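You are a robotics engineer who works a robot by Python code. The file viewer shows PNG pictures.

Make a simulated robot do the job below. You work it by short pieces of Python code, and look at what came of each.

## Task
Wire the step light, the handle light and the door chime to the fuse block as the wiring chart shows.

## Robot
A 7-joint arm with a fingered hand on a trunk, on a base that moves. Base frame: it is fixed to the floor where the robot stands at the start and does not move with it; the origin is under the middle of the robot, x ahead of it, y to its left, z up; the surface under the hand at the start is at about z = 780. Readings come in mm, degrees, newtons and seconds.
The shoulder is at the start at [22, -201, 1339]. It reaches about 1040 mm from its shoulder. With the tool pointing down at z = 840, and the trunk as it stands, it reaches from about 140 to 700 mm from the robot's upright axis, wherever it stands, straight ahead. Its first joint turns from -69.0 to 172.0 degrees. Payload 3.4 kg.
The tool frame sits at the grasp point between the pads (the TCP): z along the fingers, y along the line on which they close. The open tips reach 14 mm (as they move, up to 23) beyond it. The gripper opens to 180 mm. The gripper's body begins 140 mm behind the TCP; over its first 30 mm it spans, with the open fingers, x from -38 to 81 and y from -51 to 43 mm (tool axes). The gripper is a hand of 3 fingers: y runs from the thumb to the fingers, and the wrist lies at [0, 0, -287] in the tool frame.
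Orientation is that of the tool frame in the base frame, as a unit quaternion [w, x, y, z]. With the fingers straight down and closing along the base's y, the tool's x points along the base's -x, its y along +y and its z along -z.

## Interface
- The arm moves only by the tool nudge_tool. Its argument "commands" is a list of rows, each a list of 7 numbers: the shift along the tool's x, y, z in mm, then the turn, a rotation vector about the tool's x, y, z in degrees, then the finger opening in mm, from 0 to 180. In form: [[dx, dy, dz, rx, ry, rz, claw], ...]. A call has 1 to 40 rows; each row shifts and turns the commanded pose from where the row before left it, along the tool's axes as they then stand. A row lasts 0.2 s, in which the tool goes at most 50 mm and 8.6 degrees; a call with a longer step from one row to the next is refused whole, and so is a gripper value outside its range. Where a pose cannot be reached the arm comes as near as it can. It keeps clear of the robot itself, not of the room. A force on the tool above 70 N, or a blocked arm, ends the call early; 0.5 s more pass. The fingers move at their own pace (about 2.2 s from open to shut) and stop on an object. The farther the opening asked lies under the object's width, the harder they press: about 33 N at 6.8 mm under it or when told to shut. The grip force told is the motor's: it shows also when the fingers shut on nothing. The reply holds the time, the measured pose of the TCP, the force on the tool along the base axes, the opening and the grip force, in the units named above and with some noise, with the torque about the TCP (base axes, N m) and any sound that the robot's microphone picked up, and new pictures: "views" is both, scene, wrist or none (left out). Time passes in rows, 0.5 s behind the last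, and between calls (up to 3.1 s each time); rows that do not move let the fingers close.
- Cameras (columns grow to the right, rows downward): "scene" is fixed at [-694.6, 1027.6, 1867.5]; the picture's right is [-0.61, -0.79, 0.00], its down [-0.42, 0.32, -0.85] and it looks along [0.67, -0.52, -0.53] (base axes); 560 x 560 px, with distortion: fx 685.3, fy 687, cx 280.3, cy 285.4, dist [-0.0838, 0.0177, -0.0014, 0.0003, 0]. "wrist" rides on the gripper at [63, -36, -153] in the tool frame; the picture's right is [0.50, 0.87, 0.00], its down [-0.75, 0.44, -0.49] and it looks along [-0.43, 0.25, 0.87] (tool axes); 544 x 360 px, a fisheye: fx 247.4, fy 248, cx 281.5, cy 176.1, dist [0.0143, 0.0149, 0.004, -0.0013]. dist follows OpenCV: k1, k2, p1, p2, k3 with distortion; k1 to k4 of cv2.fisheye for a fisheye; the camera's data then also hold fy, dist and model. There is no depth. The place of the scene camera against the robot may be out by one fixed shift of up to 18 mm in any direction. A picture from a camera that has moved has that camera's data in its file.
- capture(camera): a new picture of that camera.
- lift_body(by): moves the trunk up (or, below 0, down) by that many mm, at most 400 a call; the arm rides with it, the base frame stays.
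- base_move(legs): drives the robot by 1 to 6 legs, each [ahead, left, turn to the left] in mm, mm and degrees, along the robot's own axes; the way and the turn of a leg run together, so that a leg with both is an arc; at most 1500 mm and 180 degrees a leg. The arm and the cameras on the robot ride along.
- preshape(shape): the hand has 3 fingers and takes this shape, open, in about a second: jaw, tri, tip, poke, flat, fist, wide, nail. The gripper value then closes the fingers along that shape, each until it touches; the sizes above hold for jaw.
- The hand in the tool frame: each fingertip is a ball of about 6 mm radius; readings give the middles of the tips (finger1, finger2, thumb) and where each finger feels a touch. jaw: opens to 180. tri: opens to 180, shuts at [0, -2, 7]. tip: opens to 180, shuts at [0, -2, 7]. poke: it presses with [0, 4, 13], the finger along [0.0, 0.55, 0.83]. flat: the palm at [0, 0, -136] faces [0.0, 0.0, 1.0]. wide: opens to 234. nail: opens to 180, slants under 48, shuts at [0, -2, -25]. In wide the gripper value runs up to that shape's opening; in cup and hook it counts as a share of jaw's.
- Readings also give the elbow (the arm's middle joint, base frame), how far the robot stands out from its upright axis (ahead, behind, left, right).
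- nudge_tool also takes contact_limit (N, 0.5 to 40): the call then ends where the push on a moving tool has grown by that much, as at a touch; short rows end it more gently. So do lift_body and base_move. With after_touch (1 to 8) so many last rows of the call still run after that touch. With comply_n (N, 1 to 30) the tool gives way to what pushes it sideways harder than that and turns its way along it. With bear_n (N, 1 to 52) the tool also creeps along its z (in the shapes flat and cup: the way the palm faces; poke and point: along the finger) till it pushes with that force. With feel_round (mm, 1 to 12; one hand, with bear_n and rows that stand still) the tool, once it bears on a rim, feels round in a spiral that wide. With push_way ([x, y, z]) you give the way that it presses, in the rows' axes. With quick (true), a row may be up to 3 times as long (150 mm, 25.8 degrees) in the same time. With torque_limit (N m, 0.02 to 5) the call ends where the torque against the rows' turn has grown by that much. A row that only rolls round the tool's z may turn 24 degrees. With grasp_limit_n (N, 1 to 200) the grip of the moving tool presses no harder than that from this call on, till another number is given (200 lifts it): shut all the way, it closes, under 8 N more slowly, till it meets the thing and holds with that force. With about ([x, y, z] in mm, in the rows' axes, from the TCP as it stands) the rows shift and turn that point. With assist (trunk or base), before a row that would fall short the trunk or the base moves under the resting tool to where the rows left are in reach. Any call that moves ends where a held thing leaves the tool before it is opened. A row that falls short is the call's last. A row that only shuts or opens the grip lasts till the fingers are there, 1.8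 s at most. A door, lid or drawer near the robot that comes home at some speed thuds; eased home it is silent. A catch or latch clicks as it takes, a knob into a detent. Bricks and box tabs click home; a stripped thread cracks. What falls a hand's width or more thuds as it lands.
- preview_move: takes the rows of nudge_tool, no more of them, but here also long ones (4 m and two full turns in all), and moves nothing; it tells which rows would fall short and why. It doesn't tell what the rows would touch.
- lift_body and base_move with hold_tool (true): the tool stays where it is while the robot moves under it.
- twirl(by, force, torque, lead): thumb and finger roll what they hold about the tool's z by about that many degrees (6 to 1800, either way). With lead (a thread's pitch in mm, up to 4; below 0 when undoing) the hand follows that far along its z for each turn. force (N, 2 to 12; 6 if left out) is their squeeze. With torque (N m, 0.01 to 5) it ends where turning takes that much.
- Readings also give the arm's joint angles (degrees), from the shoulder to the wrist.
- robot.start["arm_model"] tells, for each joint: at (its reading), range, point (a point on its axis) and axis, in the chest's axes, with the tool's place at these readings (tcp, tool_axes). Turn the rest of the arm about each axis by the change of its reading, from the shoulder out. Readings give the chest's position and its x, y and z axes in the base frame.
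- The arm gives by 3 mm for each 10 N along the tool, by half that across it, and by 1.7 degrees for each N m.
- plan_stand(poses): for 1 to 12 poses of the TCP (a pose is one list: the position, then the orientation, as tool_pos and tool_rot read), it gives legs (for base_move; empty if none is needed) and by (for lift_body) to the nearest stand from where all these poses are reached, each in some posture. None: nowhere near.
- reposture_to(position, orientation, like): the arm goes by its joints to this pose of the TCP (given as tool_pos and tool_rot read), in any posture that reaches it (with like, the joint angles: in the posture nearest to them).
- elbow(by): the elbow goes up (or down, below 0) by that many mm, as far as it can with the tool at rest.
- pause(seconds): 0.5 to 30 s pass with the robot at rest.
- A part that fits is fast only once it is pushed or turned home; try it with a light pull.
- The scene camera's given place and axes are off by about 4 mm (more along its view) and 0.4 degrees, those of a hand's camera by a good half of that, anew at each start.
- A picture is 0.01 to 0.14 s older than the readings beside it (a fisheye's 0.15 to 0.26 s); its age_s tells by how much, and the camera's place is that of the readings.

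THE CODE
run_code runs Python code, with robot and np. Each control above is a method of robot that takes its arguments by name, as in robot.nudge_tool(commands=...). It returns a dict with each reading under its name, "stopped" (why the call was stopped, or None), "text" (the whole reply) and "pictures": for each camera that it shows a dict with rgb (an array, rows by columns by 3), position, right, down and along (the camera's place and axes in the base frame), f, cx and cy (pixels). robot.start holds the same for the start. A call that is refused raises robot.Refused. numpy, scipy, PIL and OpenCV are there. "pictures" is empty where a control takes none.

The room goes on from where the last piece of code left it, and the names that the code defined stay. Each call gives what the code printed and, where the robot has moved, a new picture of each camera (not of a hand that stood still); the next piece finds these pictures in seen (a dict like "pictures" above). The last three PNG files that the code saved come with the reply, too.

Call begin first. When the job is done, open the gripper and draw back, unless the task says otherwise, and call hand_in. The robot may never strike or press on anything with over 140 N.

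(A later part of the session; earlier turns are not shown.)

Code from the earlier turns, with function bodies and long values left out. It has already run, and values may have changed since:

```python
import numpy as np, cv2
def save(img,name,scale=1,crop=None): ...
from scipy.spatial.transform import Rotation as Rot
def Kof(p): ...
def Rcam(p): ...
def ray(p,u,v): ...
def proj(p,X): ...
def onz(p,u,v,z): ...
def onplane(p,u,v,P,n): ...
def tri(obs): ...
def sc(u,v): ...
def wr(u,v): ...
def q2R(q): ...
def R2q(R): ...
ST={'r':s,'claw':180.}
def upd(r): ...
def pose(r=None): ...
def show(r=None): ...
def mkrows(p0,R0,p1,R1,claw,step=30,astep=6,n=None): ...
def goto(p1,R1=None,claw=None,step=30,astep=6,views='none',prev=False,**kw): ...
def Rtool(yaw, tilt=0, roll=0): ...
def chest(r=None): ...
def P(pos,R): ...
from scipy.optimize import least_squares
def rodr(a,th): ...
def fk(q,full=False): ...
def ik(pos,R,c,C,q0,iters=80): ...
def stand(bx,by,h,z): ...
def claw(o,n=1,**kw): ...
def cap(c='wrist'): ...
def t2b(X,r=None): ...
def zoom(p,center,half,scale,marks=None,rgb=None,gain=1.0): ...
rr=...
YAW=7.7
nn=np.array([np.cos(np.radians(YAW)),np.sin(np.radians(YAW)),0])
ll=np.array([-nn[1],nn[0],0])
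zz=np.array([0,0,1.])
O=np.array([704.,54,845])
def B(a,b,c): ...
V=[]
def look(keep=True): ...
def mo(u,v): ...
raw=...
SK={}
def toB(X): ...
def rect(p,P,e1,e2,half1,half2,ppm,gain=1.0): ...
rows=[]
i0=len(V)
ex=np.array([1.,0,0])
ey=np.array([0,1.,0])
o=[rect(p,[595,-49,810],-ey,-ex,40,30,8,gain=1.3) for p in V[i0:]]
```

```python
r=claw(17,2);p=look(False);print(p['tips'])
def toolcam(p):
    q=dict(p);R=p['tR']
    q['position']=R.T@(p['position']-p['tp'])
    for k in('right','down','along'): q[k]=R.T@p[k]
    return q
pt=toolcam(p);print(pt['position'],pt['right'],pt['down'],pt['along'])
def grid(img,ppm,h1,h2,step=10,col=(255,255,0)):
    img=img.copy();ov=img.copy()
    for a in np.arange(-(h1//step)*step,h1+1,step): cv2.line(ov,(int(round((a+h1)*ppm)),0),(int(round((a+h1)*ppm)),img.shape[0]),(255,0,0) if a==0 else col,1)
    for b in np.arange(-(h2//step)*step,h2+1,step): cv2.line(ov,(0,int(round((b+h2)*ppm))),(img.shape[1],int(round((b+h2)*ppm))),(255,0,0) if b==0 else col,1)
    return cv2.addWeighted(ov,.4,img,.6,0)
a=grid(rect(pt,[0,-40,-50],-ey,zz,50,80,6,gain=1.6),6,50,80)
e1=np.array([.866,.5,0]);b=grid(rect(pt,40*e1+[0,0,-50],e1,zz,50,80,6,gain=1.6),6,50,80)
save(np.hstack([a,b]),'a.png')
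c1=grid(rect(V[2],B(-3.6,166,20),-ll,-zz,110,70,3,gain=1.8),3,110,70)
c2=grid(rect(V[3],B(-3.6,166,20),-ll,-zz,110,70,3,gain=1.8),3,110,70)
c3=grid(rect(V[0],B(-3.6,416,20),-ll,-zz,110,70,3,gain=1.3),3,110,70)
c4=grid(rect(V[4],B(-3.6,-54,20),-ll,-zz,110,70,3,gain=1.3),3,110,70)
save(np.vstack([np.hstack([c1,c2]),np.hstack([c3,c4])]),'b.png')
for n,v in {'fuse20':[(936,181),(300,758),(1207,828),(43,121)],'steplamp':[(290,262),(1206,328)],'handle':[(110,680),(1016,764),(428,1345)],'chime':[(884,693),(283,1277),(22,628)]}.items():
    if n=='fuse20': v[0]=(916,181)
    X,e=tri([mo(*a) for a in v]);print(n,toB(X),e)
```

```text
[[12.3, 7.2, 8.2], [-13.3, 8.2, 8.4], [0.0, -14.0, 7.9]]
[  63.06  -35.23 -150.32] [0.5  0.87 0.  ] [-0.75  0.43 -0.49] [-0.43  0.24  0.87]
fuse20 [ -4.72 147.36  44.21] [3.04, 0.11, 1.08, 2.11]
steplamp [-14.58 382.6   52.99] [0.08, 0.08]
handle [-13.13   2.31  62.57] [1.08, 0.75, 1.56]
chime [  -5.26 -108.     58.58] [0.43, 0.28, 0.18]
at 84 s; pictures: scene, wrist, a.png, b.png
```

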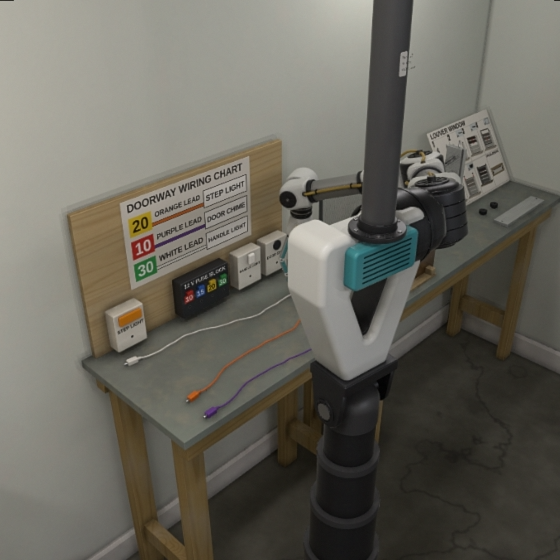

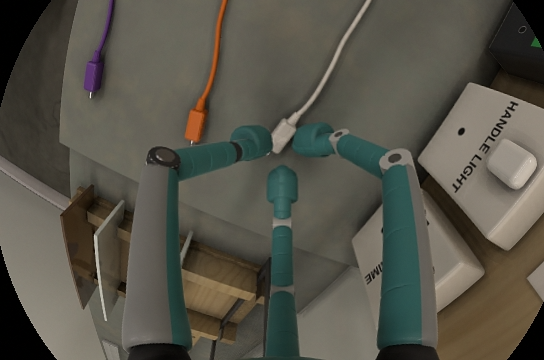

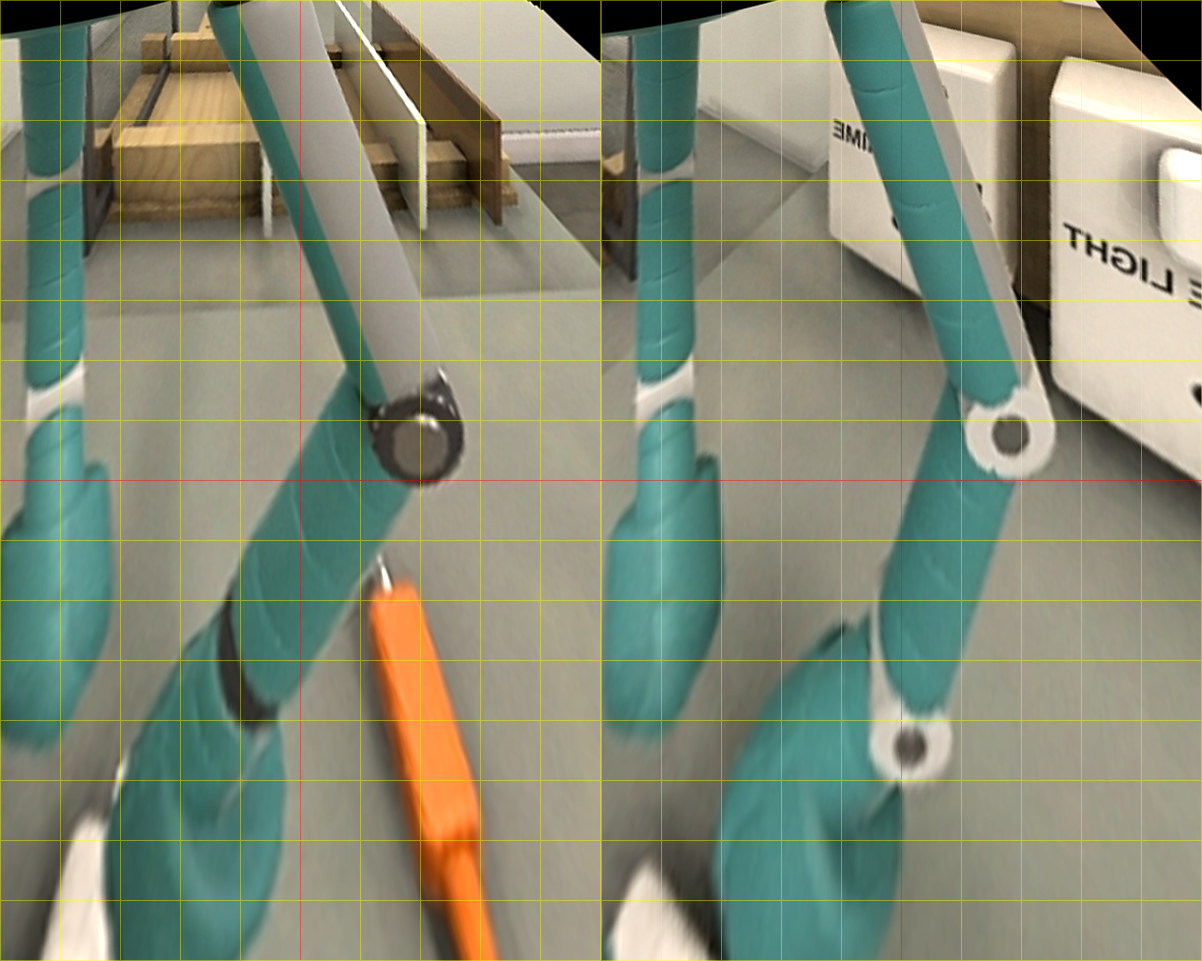

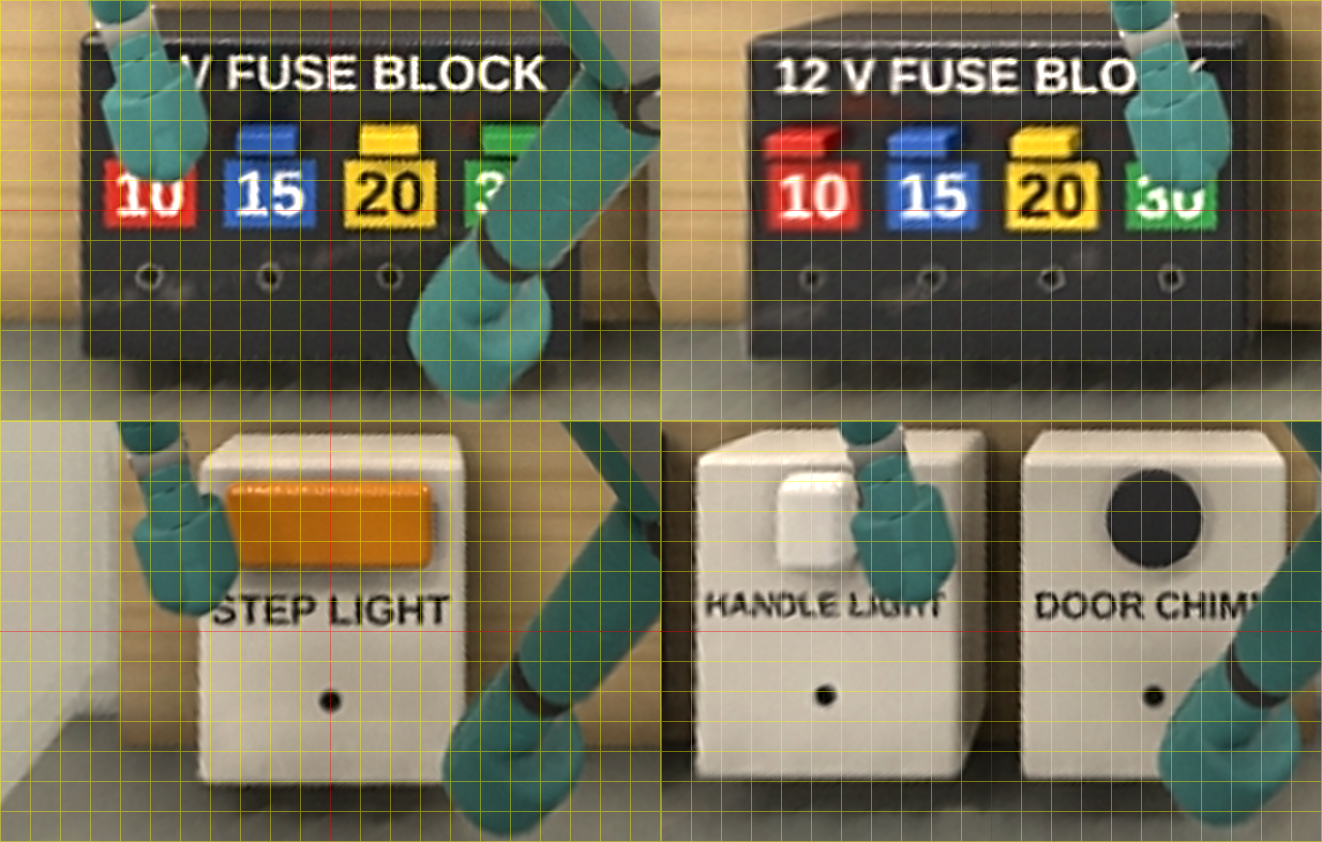

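```python
def Rg(h,th,roll=0):
    t=np.radians(th);z=np.array([np.sin(t),0,-np.cos(t)]);y=np.array([-np.cos(t),0,-np.sin(t)]);x=np.cross(y,z)
    return Rot.from_euler('z',h,degrees=True).as_matrix()@Rot.from_euler('x',roll,degrees=True).as_matrix()@np.stack([x,y,z],1)
print(np.array([toolcam(p)['position'] for p in V]))
c,C=chest()
tg={'wR':([595,-49,812],Rg(-90,55)),'oR':([528,-79,812],Rg(-80,55)),'pR':([416,-92,812],Rg(-80,55)),'pL':([323,437,812],Rg(95,55)),'oL':([392,442,812],Rg(95,55)),'wL':([560,470,812],Rg(95,55)),
'chime':(SK['chime']-20*nn,Rg(YAW,65)),'handle':(SK['handle']-20*nn,Rg(YAW,65)),'f30':(SK['f30']-20*nn,Rg(YAW,65)),'f10':(SK['f10']-20*nn,Rg(YAW,65)),'step':(SK['step']-20*nn,Rg(YAW,65))}
for dz in (0,-100):
  print(dz)
  for n,(p,R) in tg.items():
    print(n.ljust(7),end='')
    for seed in ([50,50,-70,80,-100,60,30],[50,50,-70,80,60,-60,-100]):
        q,e,m=ik(p,R,c+[0,0,dz],C,seed);print('  ',q.round(),round(e,1),round(m),end='')
    print()
```

```text
[[  64.11  -36.3  -151.75]
 [  62.77  -33.9  -152.08]
 [  63.15  -36.63 -152.24]
 [  63.13  -35.08 -150.44]
 [  64.15  -36.06 -152.08]
 [  65.12  -36.18 -152.85]
 [  65.18  -36.63 -153.45]
 [  64.04  -36.77 -152.54]
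 [  63.07  -35.33 -150.32]]
0
wR        [  72.   17. -114.   39. -127.   88.  129.] 0.0 27   [  48.   18.  -74.   52.   13. -102.  -50.] 0.0 13
oR        [  73.   33. -115.   72. -138.   91.  138.] 0.0 24   [  45.   38.  -85.   83.   17. -104.  -43.] 0.0 11
pR        [  69.   45. -113.   94. -144.  100.  147.] 0.0 15   [  43.   49.  -94.  104.   18. -110.  -30.] 0.0 5
pL        [ 26.  40. -67.  93. -80.  41. -79.] 0.0 51   [ 31.  42. -75.  94. -75.  37. -80.] 0.0 50
oL        [ 31.  35. -66.  82. -75.  47. -83.] 0.0 58   [ 36.  36. -73.  83. -70.  43. -85.] 0.0 59
wL        [  47.   15.  -67.   41.  -63.   59. -100.] 0.0 38   [  42.   14.  -50.   66.   90.  -64. -172.] 423.7 0
chime     [  47.   58.  -83.   64. -100.  -12.    1.] 0.0 62   [ 16.  45. -33.  66. -53.   3. -77.] 0.0 64
handle    [   7.   19.    4.   78. -128.   26.  -37.] 0.0 36   [ 25.  49. -59.  79. -44. -18. -72.] 0.0 65
f30       [   4.    0.   12.   86. -145.   32.  -40.] 0.0 19   [ 28.  43. -68.  86. -36. -33. -81.] 0.0 58
f10       [  22.   29.  -43.  100. -164.   46.   52.] 172.3 0   [ 29.  32. -72.  87. -34. -45. -88.] 0.0 55
step      [  83.   -9. -137.   81. -164.   69.  133.] 17.1 0   [ 31.   9. -77.  77. -36. -57. -90.] 0.0 32
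-100
wR        [  83.   24. -116.   57. -123.   96.  131.] 0.0 19   [  75.   29. -112.   76.   51. -105.  -33.] 0.0 10
oR        [  85.   39. -116.   85. -133.   98.  136.] 0.0 17   [  72.   44. -111.  100.   38. -107.  -32.] 0.0 8
pR        [  82.   50. -115.  106. -138.  107.  145.] 0.0 8   [  68.   55. -113.  120.   34. -114.  -23.] 0.0 1
pL        [ 35.  46. -68. 107. -84.  43. -63.] 0.0 37   [ 42.  47. -78. 107. -78.  37. -64.] 0.0 37
oL        [ 40.  40. -67.  95. -77.  48. -69.] 0.0 49   [  53.   45.  -83.  118.   89.  -36. -172.] 249.4 0
wL        [ 53.  22. -68.  58. -65.  59. -85.] 0.0 45   [  45.   20.  -51.   82.   90.  -66. -172.] 348.4 0
chime     [  17.   53.  -22.   79. -113.   18.  -13.] 0.0 51   [ 32.  64. -61.  84. -32. -10. -75.] 0.0 60
handle    [   8.   24.    6.   93. -140.   40.  -18.] 0.0 24   [ 36.  60. -70.  96. -22. -28. -85.] 0.0 48
f30       [   6.    6.    8.  102. -156.   46.  -19.] 0.0 8   [ 37.  51. -74. 103. -20. -43. -90.] 0.0 41
f10       [  73.   39. -101.  109. -164.   63.   96.] 114.3 0   [ 38.  38. -76. 103. -21. -56. -95.] 0.0 41
step      [  89.    2. -123.   94. -164.   74.  119.] 3.5 0   [ 38.  13. -80.  93. -25. -70. -98.] 0.0 36
at 84 s; pictures: none, as the robot has not moved
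```

```python
L=[]
for i in range(8):
    p=look(False);L.append(np.r_[p['tp'],np.degrees(Rot.from_matrix(p['tR']@V[-1]['tR'].T).as_rotvec()),p['position'],np.degrees(Rot.from_matrix(Rcam(p)@Rcam(V[-1]).T).as_rotvec())])
L=np.array(L);print(L);print(L.std(0))
print(robot.capture(camera='wrist')['text'])
```

```text
[[ 594.9   -48.6   851.5     0.      0.      0.    553.7    11.8  1001.5    -0.01   -0.      0.01]
 [ 594.9   -48.6   851.6     0.      0.      0.    553.7    11.8  1001.5    -0.      0.      0.01]
 [ 594.9   -48.6   851.6     0.      0.      0.    553.7    11.8  1001.5    -0.     -0.      0.01]
 [ 594.9   -48.6   851.6     0.      0.      0.    553.7    11.8  1001.5    -0.      0.      0.01]
 [ 594.9   -48.6   851.6     0.      0.      0.    553.7    11.8  1001.5    -0.      0.      0.01]
 [ 595.    -48.6   851.6     0.      0.      0.    553.7    11.8  1001.5    -0.     -0.      0.01]
 [ 594.9   -48.6   851.6     0.      0.      0.    553.7    11.8  1001.5    -0.      0.      0.01]
 [ 595.    -48.6   851.6     0.      0.      0.    553.7    11.8  1001.5    -0.01    0.      0.01]]
[0.04 0.   0.03 0.   0.   0.   0.   0.   0.   0.   0.   0.  ]
taken
at 88 s; pictures: scene, wrist
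```

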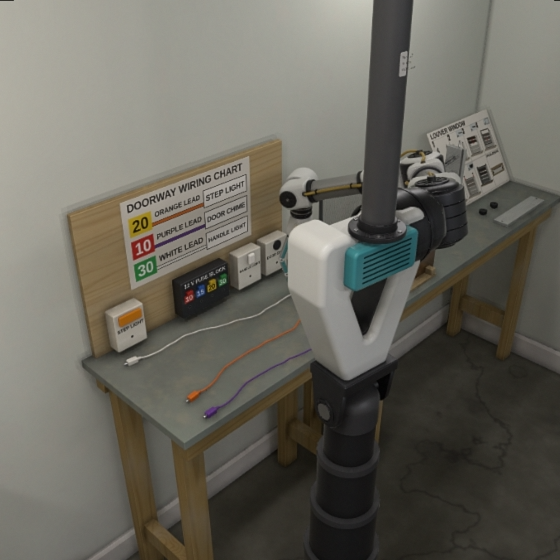

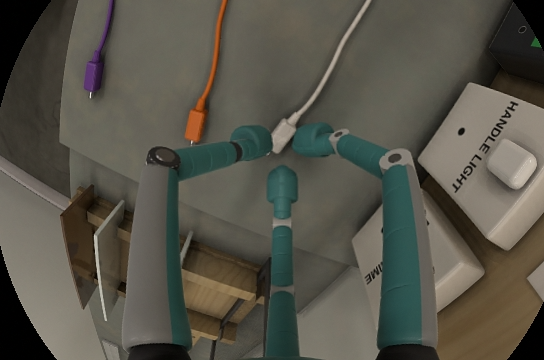

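```python
goto([570,-20,900],Rtool(-40,10),claw=70)
goto([560,30,920],Rtool(20,15))
print(goto(B(-70,0,20),Rg(YAW,55),prev=True))
r=goto(B(-70,0,20),Rg(YAW,55));look();show()
for b,th,z in [(-100,60,10),(110,60,15),(200,62,10),(400,60,15)]:
    print(goto(B(-70,b,z),Rg(YAW,th),prev=True).split('\n')[0])
    r=goto(B(-70,b,z),Rg(YAW,th));look();show()
print(len(V))
save(np.vstack([np.hstack([V[-5]['rgb'],V[-4]['rgb']]),np.hstack([V[-3]['rgb'],V[-2]['rgb']])]),'a.png',1.3)
```

```text
every row is in reach
fingertips at the last pose, as now bent (base frame): [[634.0, 8.0, 843.0], [625.0, 80.0, 843.0], [665.0, 49.0, 895.0]]
t 96.7 pos [635.1, 44.4, 864.1] rot [-0.346, 0.667, -0.587, 0.302] F [-0.2, 0.0, -0.4] T [0.03, -0.03, 0.0] open 68.9 ff 0.2 stopped None J [58.5, 62.1, -105.5, 96.6, -21.6, -30.9, -69.3]
   mean force [0.38, -0.19, 0.08]
every row is in reach
t 99.6 pos [647.6, -53.0, 856.4] rot [-0.377, 0.652, -0.569, 0.33] F [-0.1, 0.8, 0.9] T [-0.01, 0.0, 0.03] open 68.9 ff 0.1 stopped None J [42.1, 65.3, -82.9, 78.9, -61.2, -12.9, -37.9]
   mean force [0.15, -0.4, -0.06]
every row is in reach
t 102.8 pos [620.3, 151.4, 859.1] rot [-0.378, 0.653, -0.567, 0.331] F [1.1, -1.1, 0.2] T [0.0, -0.02, -0.04] open 68.9 ff 0.0 stopped None J [50.6, 52.7, -100.8, 99.7, -27.4, -45.2, -69.5]
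   mean force [-0.4, 0.02, 0.1]
every row is in reach
t 104.6 pos [608.3, 244.3, 856.4] rot [-0.389, 0.645, -0.566, 0.337] F [-0.3, 0.7, 0.4] T [0.01, 0.01, 0.01] open 68.9 ff 0.1 stopped None J [48.7, 42.4, -101.2, 99.8, -26.5, -56.1, -71.5]
   mean force [0.0, -0.05, 0.04]
every row is in reach
t 107.1 pos [581.9, 441.6, 859.9] rot [-0.378, 0.65, -0.569, 0.332] F [-0.1, -0.4, 0.4] T [0.03, 0.01, -0.01] open 68.9 ff 0.1 stopped None J [48.0, 17.0, -102.1, 92.5, -17.9, -72.8, -78.3]
   mean force [0.22, 0.08, 0.16]
14
at 107 s; pictures: scene, wrist, a.png
```

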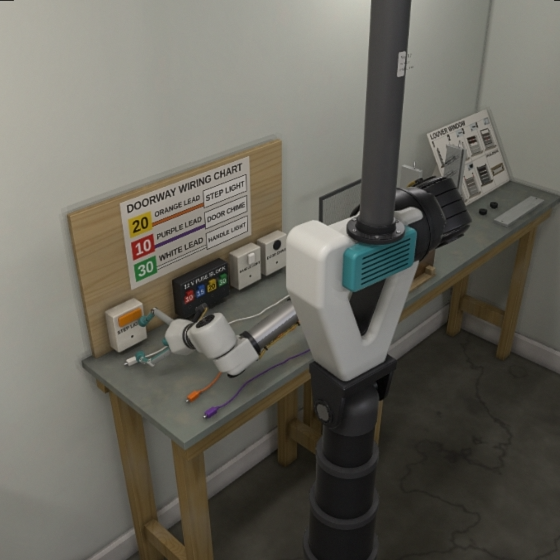

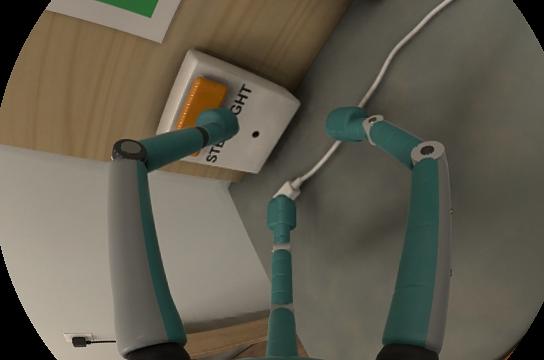

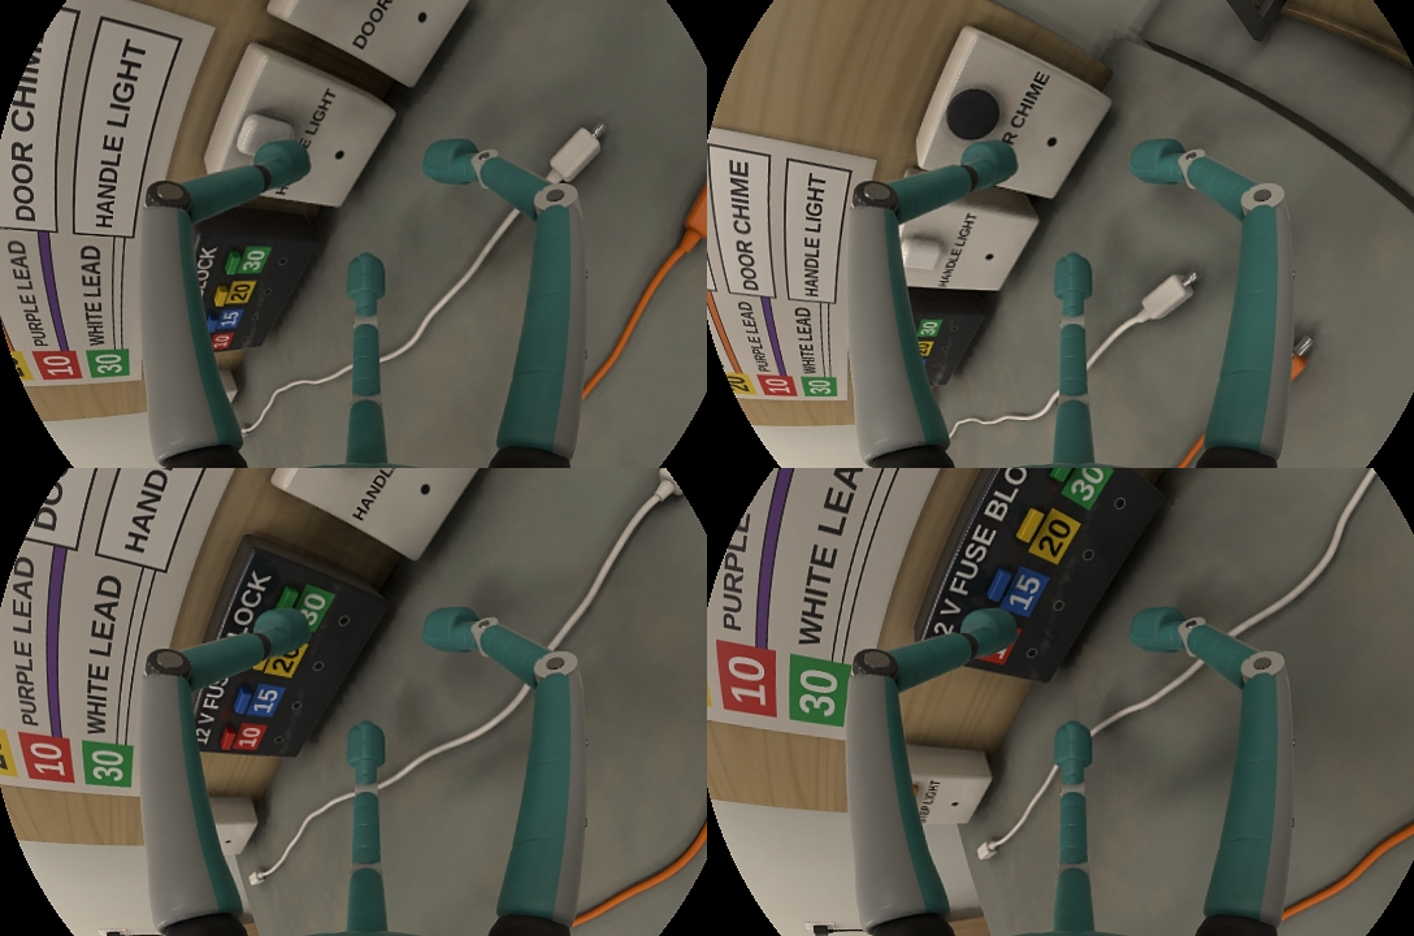

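```python
from scipy import ndimage as ndi
def findhole(p,X,dark,search=6):
    uv=proj(p,X)[0]
    if not(8<uv[0]<536 and 8<uv[1]<352): return None
    d=X-p['position'];dist=np.linalg.norm(d)
    if dist>400 or d@nn/dist<0.35: return None
    ppm=5;h=search+7
    im=rect(p,X,-ll,-zz,h,h,ppm).astype(np.float32);g=im.mean(2)
    yy,xx=np.mgrid[-6*ppm:6*ppm+1,-6*ppm:6*ppm+1]/ppm;rr=np.hypot(xx,yy)
    if dark: t=np.where(rr<2.6,-1.2,np.where(rr<4.4,1.0,0))
    else: t=np.where(rr<3.7,-1.,0)
    t=ndi.gaussian_filter(t,0.7*ppm).astype(np.float32)
    m=cv2.matchTemplate(g,t,cv2.TM_CCOEFF_NORMED);_,sc_,_,(x,y)=cv2.minMaxLoc(m)
    if sc_<0.8 or x in(0,m.shape[1]-1) or y in(0,m.shape[0]-1): return None
    dx=.5*(m[y,x-1]-m[y,x+1])/(m[y,x-1]-2*m[y,x]+m[y,x+1]);dy=.5*(m[y-1,x]-m[y+1,x])/(m[y-1,x]-2*m[y,x]+m[y+1,x])
    Y=X-ll*((x+dx)/ppm+6-h)-zz*((y+dy)/ppm+6-h)
    return proj(p,Y)[0],sc_,Y
KS=list(SK)
def collect(views):
    ob=[]
    for i,p in enumerate(views):
        for k in KS:
            f=findhole(p,SK[k],k[0]=='f')
            if f: ob.append((i,k,f[0],f[1],f[2]))
    return ob
OB=collect(V)
for o in OB: print(o[0],o[1],round(o[3],2),toB(o[4])-toB(SK[o[1]]))
def camA(p,x):
    R=Rcam(p);q=dict(p);q['position']=p['position']+R@x[:3];R2=R@Rot.from_rotvec(np.radians(x[3:6])).as_matrix()
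    q['right'],q['down'],q['along']=R2.T;return q
CN=np.array([63,-36,-153.]);RN=Rot.from_matrix([Rcam(toolcam(p)) for p in V]).mean().as_matrix()
def camB(p,x):
    q=dict(p);q['position']=p['tp']+p['tR']@CN;q['right'],q['down'],q['along']=(p['tR']@RN).T;return camA(q,x)
for name,cf in(('cam',camA),('tool',camB)):
    def res(x):
        cs=[cf(p,x) for p in V];return np.r_[np.concatenate([proj(cs[i],x[6+3*KS.index(k):9+3*KS.index(k)])[0]-uv for i,k,uv,*_ in OB]),x[:3]/2*.5,x[3:6]/.25*.5]
    so=least_squares(res,np.r_[np.zeros(6),np.concatenate([SK[k] for k in KS])],loss='soft_l1')
    print(name,so.x[:6],'rms px',np.sqrt(np.mean(so.fun[:-6]**2)));print(toB(so.x[6:].reshape(-1,3)))
```

```text
0 step 0.99 [ 0.   -0.01 -1.5 ]
0 f10 0.87 [-0.   -0.67  0.43]
0 f15 0.91 [ 0.   -0.94 -0.71]
0 f20 0.88 [-0.   -0.96 -0.87]
0 f30 0.88 [-0.   -1.32 -2.08]
1 step 0.98 [-0.    0.84 -0.24]
1 f15 0.87 [0.   0.53 0.67]
1 f20 0.86 [0.   0.96 0.67]
1 f30 0.89 [ 0.    0.56 -0.51]
1 handle 0.99 [-0.    1.48 -0.2 ]
2 f10 0.87 [-0.    0.01  2.02]
2 f15 0.84 [-0.   -0.72  0.78]
2 f20 0.88 [ 0.   -0.02  0.67]
2 handle 0.99 [ 0.   -0.44 -0.35]
2 chime 0.99 [-0.   -0.49 -0.16]
3 f10 0.85 [ 0.   -0.37  1.32]
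3 f15 0.81 [ 0.   -1.08  0.15]
3 f20 0.83 [-0.    0.24  0.01]
3 f30 0.85 [ 0.   -0.72 -0.88]
3 chime 0.99 [ 0.    0.7  -0.13]
4 f20 0.85 [0.   0.18 1.68]
4 f30 0.83 [-0.   -0.6   0.43]
4 handle 0.98 [0.   0.29 0.46]
4 chime 0.99 [-0.   -0.11  0.65]
5 f20 0.81 [-0.    0.68 -0.53]
5 f30 0.87 [ 0.   -0.5  -1.62]
5 handle 0.97 [-0.    0.17 -1.35]
5 chime 0.99 [ 0.   -1.13 -0.98]
6 f20 0.9 [-0.    1.73  0.98]
6 f30 0.89 [ 0.    0.44 -0.12]
6 handle 0.91 [ 0.    0.18 -0.11]
6 chime 0.95 [-0.   -0.44  0.12]
7 handle 0.99 [-0.   -1.74 -2.08]
7 chime 0.99 [-0.   -2.63 -1.64]
8 handle 0.99 [ 0.   -1.73 -1.72]
8 chime 0.99 [ 0.   -2.48 -1.33]
9 f20 0.84 [-0.    1.49  0.35]
9 f30 0.86 [-0.    0.53 -0.94]
9 handle 0.99 [-0.    1.29 -0.86]
9 chime 0.99 [-0.    0.99 -0.56]
10 f20 0.82 [ 0.   -1.19  2.37]
10 handle 0.98 [ 0.   -0.57  1.57]
10 chime 0.98 [-0.   -0.34  1.89]
11 f10 0.86 [-0.    1.69  0.22]
11 f15 0.85 [ 0.    0.42 -0.86]
11 f20 0.87 [-0.    1.64 -1.22]
11 f30 0.87 [ 0.    0.55 -2.35]
11 handle 0.99 [ 0.    0.45 -2.43]
12 step 0.98 [0.  0.4 1.3]
12 f10 0.86 [-0.    1.14  2.75]
12 f20 0.82 [0.   1.19 1.28]
13 step 0.99 [-0.    1.06 -0.47]
cam [ 0.54 -0.42 -2.02 -0.13 -0.04 -0.17] rms px 0.5841873250124096
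[[  -6.61  415.71   -0.21]
 [  -5.34  226.25   -1.32]
 [  -4.98  186.35   -1.77]
 [  -5.06  146.53   -1.14]
 [  -5.14  106.67   -1.45]
 [  -4.9     1.42   -1.36]
 [  -4.76 -108.45   -1.03]]
tool [ 0.62 -0.85 -0.96 -0.11 -0.06 -0.2 ] rms px 0.4457608350999774
[[  -5.59  415.83   -0.23]
 [  -4.32  226.7    -1.43]
 [  -4.58  186.     -1.48]
 [  -4.09  146.07   -1.36]
 [  -4.06  105.67   -1.43]
 [  -4.8     0.72   -0.82]
 [  -5.01 -108.78   -0.34]]
at 107 s; pictures: none, as the robot has not moved
```

```python
XC=so.x[:6].copy()
for k,b in {'step':415.8,'f10':226.3,'f15':186.2,'f20':146.2,'f30':106.0,'handle':0.9,'chime':-108.6}.items(): SK[k]=B(-4.7,b,-1.1)
def cam(p): return camB(p,XC)
from scipy.spatial import ConvexHull
DIM=[28.,14.,14.]
sph=np.array([[np.cos(a)*np.cos(b),np.sin(a)*np.cos(b),np.sin(b)] for a in np.arange(0,6.28,np.pi/4) for b in np.arange(-1.57,1.6,np.pi/4)])
def boxpts(dim,rad=2.):
    cs=np.array([[i,j,k] for i in(-1,1) for j in(-1,1) for k in(-1,1)])*(np.array(dim)/2-rad)
    return (cs[:,None]+rad*sph[None]).reshape(-1,3)
def cyl(a0,a1,r): return np.array([[a,r*np.cos(t),r*np.sin(t)] for a in(a0,a1) for t in np.arange(0,6.28,np.pi/8)])
def hull(p,X):
    uv=proj(p,X);return uv[ConvexHull(uv).vertices]
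def drawplug(p,c,R,half=30,scale=8,dim=None,gain=1.4,extra=None,draw=True):
    dim=dim or DIM;ce=proj(p,c)[0];im=zoom(p,ce,half,scale,gain=gain)
    if draw:
      for X,col in((boxpts(dim),(255,0,0)),(cyl(dim[0]/2,dim[0]/2+10,2.75),(0,0,255)),(cyl(-dim[0]/2-10,-dim[0]/2,3.5),(255,255,0))):
        h=(hull(p,c+X@R.T)-ce+half)*scale;cv2.polylines(im,[np.round(h*16).astype(np.int32)],True,col,1,cv2.LINE_AA,4)
    if extra is not None:
        for u in (proj(p,extra)-ce+half)*scale: cv2.drawMarker(im,(int(round(u[0])),int(round(u[1]))),(0,255,0),cv2.MARKER_CROSS,12)
    return im
def score(img,col):
    f=img.astype(np.float32);r,g,b=f[...,0],f[...,1],f[...,2]
    if col=='w': return f.mean(2)/40
    if col=='o': return (r-b)/50
    if col=='p': return (b-g)/25
def resample(h,n=80):
    h=np.vstack([h,h[:1]]);d=np.r_[0,np.cumsum(np.linalg.norm(np.diff(h,axis=0),axis=1))];t=np.linspace(0,d[-1],n,endpoint=False)
    P_=np.stack([np.interp(t,d,h[:,0]),np.interp(t,d,h[:,1])],1);T=np.roll(P_,-1,0)-np.roll(P_,1,0);T/=np.linalg.norm(T,axis=1)[:,None]
    N=np.stack([T[:,1],-T[:,0]],1)
    if np.mean(np.sum(N*(P_-P_.mean(0)),1))<0:N=-N
    return P_,N
def edgescore(p,sim,c,R,dim,w=0.8):
    P_,N=resample(hull(p,c+boxpts(dim)@R.T))
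    f=lambda Q: ndi.map_coordinates(sim,[Q[:,1],Q[:,0]],order=1,mode='nearest')
    return np.mean(np.tanh(f(P_-w*N)-f(P_+w*N)))
from scipy.optimize import minimize
def Rz(h): return Rot.from_euler('z',h,degrees=True).as_matrix()
vs=[cam(p) for p in V[5:11]];sims=[score(p['rgb'],'w') for p in vs]
x=np.array([595,-49,808,-90,28,14,14.])
for w in(3,1.5,0.8):
    x=minimize(lambda x:-sum(edgescore(p,si,x[:3],Rz(x[3]),x[4:],w) for p,si in zip(vs,sims)),x,method='Powell',options={'xtol':.02,'ftol':1e-4,'direc':np.eye(7)*.5}).x;print(x)
o=[drawplug(p,x[:3],Rz(x[3]),dim=list(x[4:]),half=28) for p in vs]
save(np.vstack([np.hstack(o[:3]),np.hstack(o[3:])]),'a.png')
```

```text
[593.32 -48.92 812.75 -92.37  24.67  13.33   6.62]
[594.04 -48.45 812.54 -90.61  26.21  13.02   4.01]
[594.25 -48.42 812.07 -90.45  26.38  13.2    4.  ]
at 107 s; pictures: a.png
```

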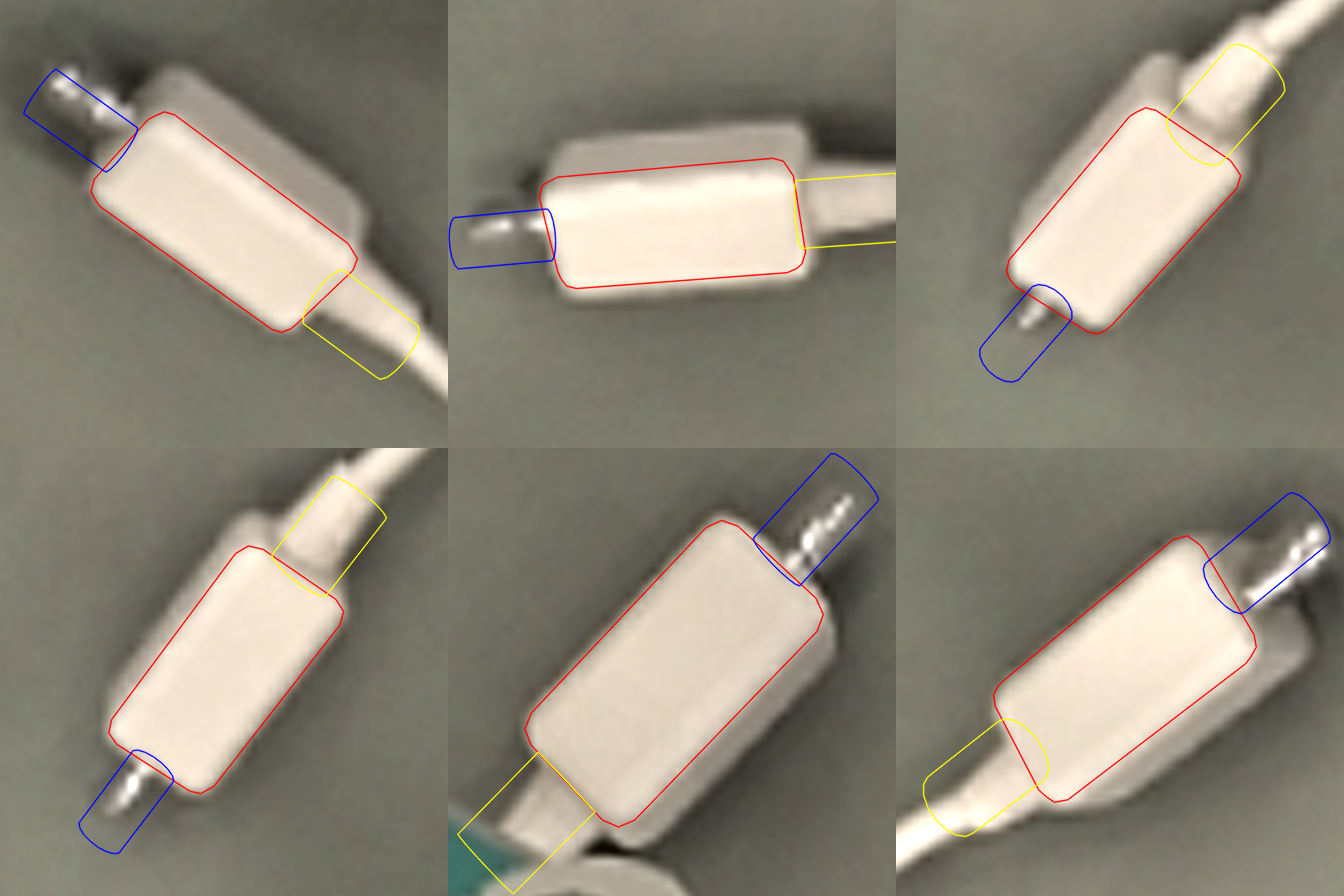

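```python
def score(img,col):
    f=img.astype(np.float32);r,g,b=f[...,0],f[...,1],f[...,2]
    if col=='w': return np.clip(r,70,128)/25+np.clip(r-g,-2,9)/10
    if col=='o': return np.clip((r-g)/(r+g+20),0,.3)*8
    if col=='p': return np.clip((b-g)/(b+g+20),-.05,.25)*8
sims=[score(p['rgb'],'w') for p in vs]
x=np.array([594,-48.5,807,-90,28,14,14.])
for w in(1.5,0.8):
    x=minimize(lambda x:-sum(edgescore(p,si,x[:3],Rz(x[3]),x[4:],w) for p,si in zip(vs,sims)),x,method='Powell',options={'xtol':.02,'ftol':1e-4,'direc':np.eye(7)*.5}).x;print(x)
o=[drawplug(p,x[:3],Rz(x[3]),dim=list(x[4:]),half=28) for p in vs]
save(np.vstack([np.hstack(o[:3]),np.hstack(o[3:])]),'a.png')
```

```text
[594.1  -48.01 808.47 -90.27  26.36  13.49  13.32]
[594.2  -48.15 808.02 -90.56  26.81  13.41  13.43]
at 107 s; pictures: a.png
```

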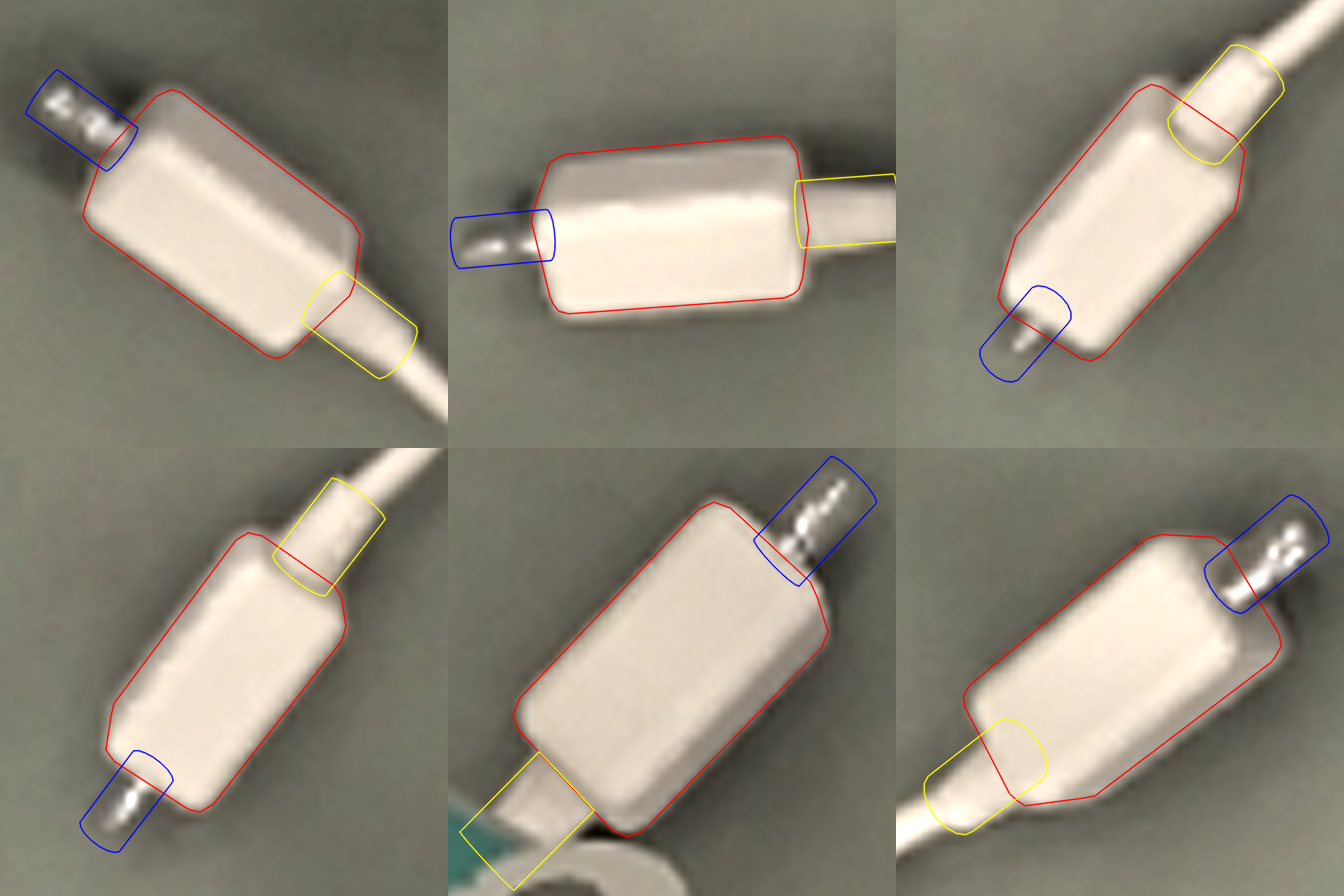

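```python
DIM=[27.,13.5,13.5]
def cyl(a0,a1,r): return np.array([[a,r*np.cos(t),r*np.sin(t)] for a in(a0,a1) for t in np.arange(0,6.28,np.pi/8)])
PINCH=np.array([0,7.4,7.5])
def hv(h): return np.array([np.cos(np.radians(h)),np.sin(np.radians(h)),0])
def grasp_pose(c,h,th,a=8,up=0):
    R=Rg(h,th);return np.array(c)+hv(h)*(a-13.5)+zz*up-R@PINCH,R
def arm():
    c,C=chest();_,_,pts,_=fk(ST['r']['joint angles'],True);Pp=c+pts@C.T
    print('arm pts (a,b,z):',[(int(x[0]),int(x[1]),int(x[2]+845)) for x in toB(Pp[3:])])
wR=np.array([594.2,-48.15,808.]);hR=-90.5
goto([560,250,900],Rg(YAW,55))
p1,R1=grasp_pose(wR,hR,55,up=60)
print(goto(p1+[-40,0,0],R1,prev=True))
goto(p1+[-40,0,0],R1,claw=40);show();arm()
```

```text
every row is in reach
fingertips at the last pose, as now bent (base frame): [[518.0, -36.0, 856.0], [590.0, -36.0, 856.0], [553.0, -72.0, 908.0]]
t 113.0 pos [553.4, -40.7, 877.3] rot [-0.002, 0.004, 0.887, -0.462] F [-0.4, 0.0, -0.7] T [0.0, 0.0, -0.02] open 39.4 ff 0.0 stopped None J [53.3, 30.4, -83.1, 78.6, 25.7, -115.9, -41.1]
   joints allow a turn about the tool's z of [210.0, -150.0]
arm pts (a,b,z): [(-436, -11, 1131), (-342, 38, 1081), (-129, 165, 1043), (-135, 120, 1012)]
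at 113 s; pictures: scene, wrist
```

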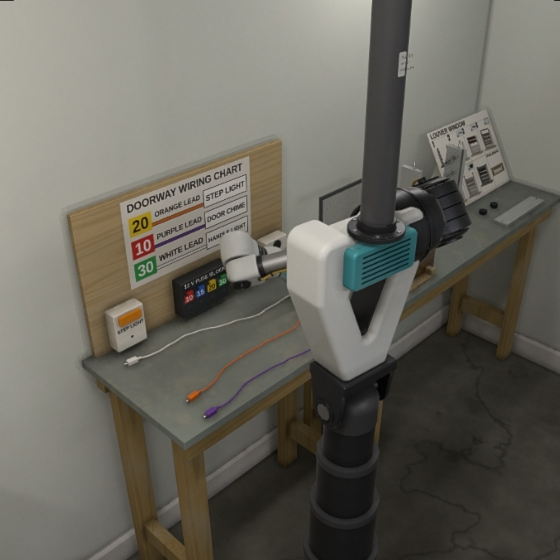

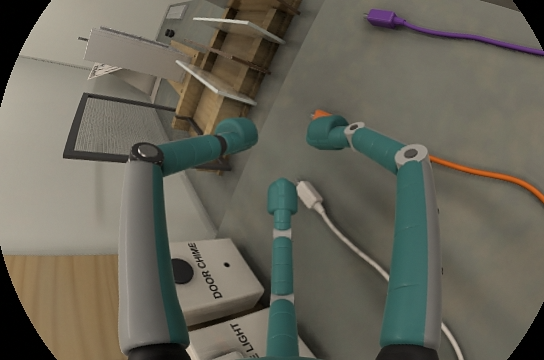

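```python
def fine(p1,R1,tol=.4,n=2,**kw):
    r=goto(p1,R1,**kw)
    for i in range(n):
        p,R=pose()
        if r['stopped'] or(np.linalg.norm(p-p1)<tol and np.degrees(Rot.from_matrix(R.T@R1).magnitude())<.3): break
        r=goto(p1,R1,**kw)
    return r
def fitplug(views,col,c,h,z=808.,ws=(2.,.8)):
    vs=[cam(p) for p in views];sims=[score(p['rgb'],col) for p in vs];x=np.array([c[0],c[1],h],float)
    for w in ws:
        o=minimize(lambda x:-np.mean([edgescore(p,si,np.r_[x[:2],z],Rz(x[2]),DIM,w) for p,si in zip(vs,sims)]),x,method='Powell',options={'xtol':.02,'ftol':1e-4,'direc':np.eye(3)*.5});x=o.x
    return np.r_[x[:2],z],x[2],-o.fun
p1,R1=grasp_pose(wR,hR,55,up=18)
print(goto(p1,R1,prev=True))
fine(p1,R1,claw=26);show();arm();p=look()
print(fitplug([p],'w',wR,hR));print(t2b(p['tips']))
save(drawplug(cam(p),wR,Rz(hR),half=50,scale=8,extra=t2b(p['tips'])),'a.png')
```

```text
every row is in reach
fingertips at the last pose, as now bent (base frame): [[572.0, -40.0, 822.0], [617.0, -40.0, 822.0], [595.0, -63.0, 854.0]]
t 115.4 pos [594.4, -40.9, 836.4] rot [-0.003, 0.007, 0.887, -0.462] F [0.0, -0.4, 0.0] T [0.02, -0.02, 0.0] open 25.7 ff 0.2 stopped None J [54.5, 22.1, -85.7, 59.9, 26.0, -106.0, -43.9]
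   joints allow a turn about the tool's z of [240.0, -140.0]
arm pts (a,b,z): [(-408, 36, 1125), (-311, 68, 1066), (-86, 159, 1004), (-93, 115, 973)]
(array([592.31, -47.52, 808.  ]), np.float64(-88.50064889540768), np.float32(0.483749))
[[578.11 -40.74 824.18]
 [610.41 -40.81 823.79]
 [594.84 -57.28 847.48]]
at 116 s; pictures: scene, wrist, a.png
```

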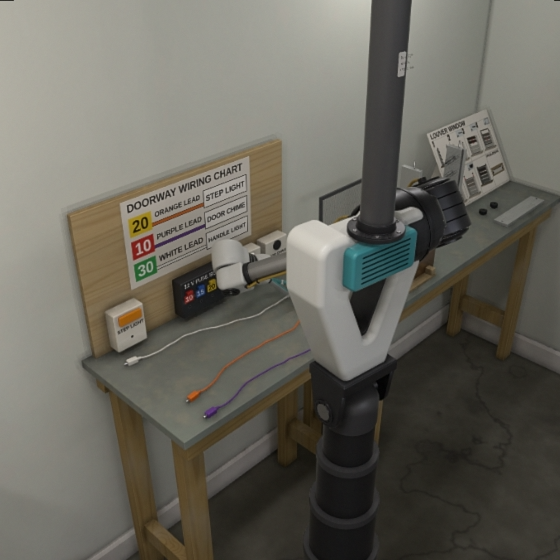

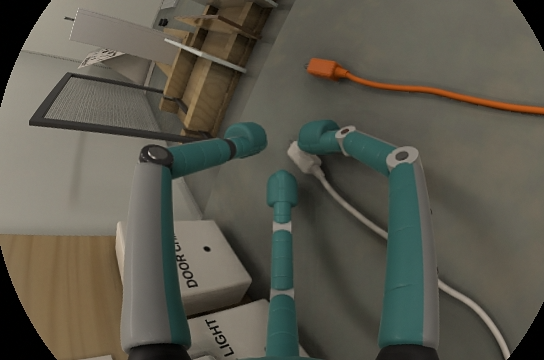

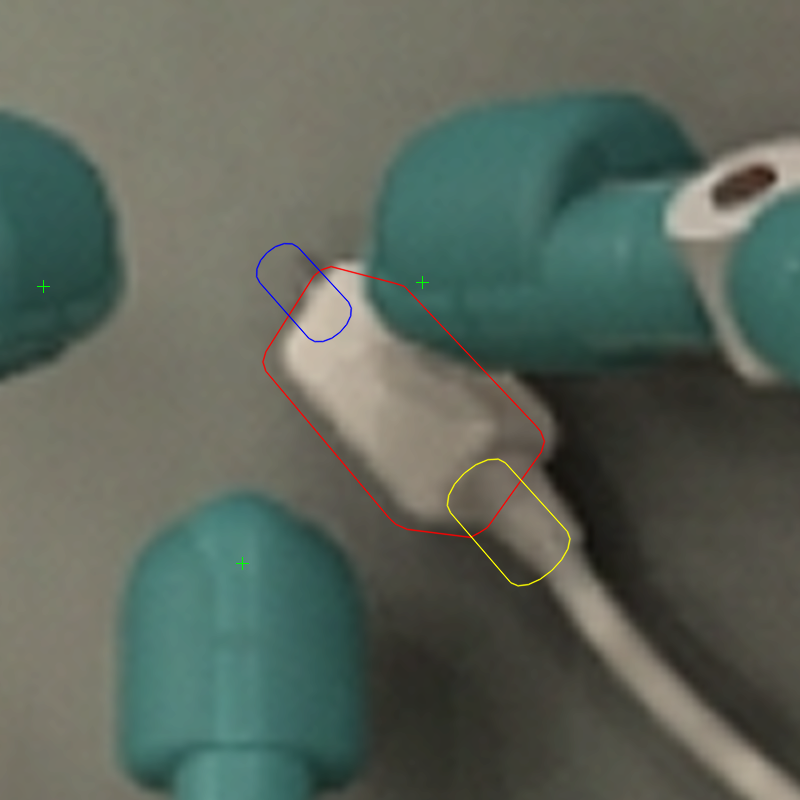

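```python
def rel(d,claw=None,step=30,**kw):
    p,R=pose();return goto(p+np.array(d,float),R,claw=claw,step=step,**kw)
wR=np.array([592.8,-47.8,808.])
p1,R1=grasp_pose(wR,hR,55,up=14);fine(p1,R1)
r=rel([0,0,-16],step=1.5,contact_limit=3);print(r['text'])
p=look(False);show();print(t2b(p['tips']))
save(drawplug(cam(p),wR,Rz(hR),half=50,scale=8,extra=t2b(p['tips'])),'a.png')
```

```text
time: 120.6
tool_pos: [592.8, -39.2, 818.6]
tool_rot: [-0.002, 0.002, 0.887, -0.461]
contact_force: [-0.3, -0.3, 2.9]
wrist_torque: [0.01, 0.03, -0.03]
opening: 25.7
finger_force: 0.0
shape: jaw
fingertips: [[16.4, 9.7, 7.4], [-16.1, 8.4, 7.1], [-0.7, -18.9, 7.0]]
touch: [[24.1, 17.3, 6.6], [-22.5, 17.0, 6.6], -]
joint angles: [53.3, 21.0, -86.4, 57.3, 25.5, -103.6, -43.5]
elbow: [288.0, 42.7, 1117.6]
joints allow a turn about the tool's z of: [240.0, -140.0]
trunk travel left (down, up): [-445.0, 97.0]
robot x, y, heading: [-28.4, 347.1, 0.0]
stands out: [687.0, 272.0, 268.0, 415.0]
chest position: [-24.7, 344.3, 1338.5]
chest axes: [[1.0, 0.0026, -0.0082], [-0.0026, 1.0, 0.0033], [0.0082, -0.0033, 1.0]]
t 121.1 pos [592.8, -38.8, 818.6] rot [-0.002, 0.002, 0.887, -0.461] F [-1.1, 0.6, 3.3] T [0.03, 0.06, 0.01] open 24.3 ff 0.1 stopped None J [53.3, 20.9, -86.4, 57.2, 25.5, -103.6, -43.5]
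   mean force [-0.45, 0.44, 3.18]
   touch [[21.2, 15.9, 9.6], [-23.1, 17.6, 7.3], None]
[[575.88 -40.13 808.47]
 [609.38 -39.79 807.67]
 [593.43 -55.39 830.04]]
at 121 s; pictures: scene, wrist, a.png
```

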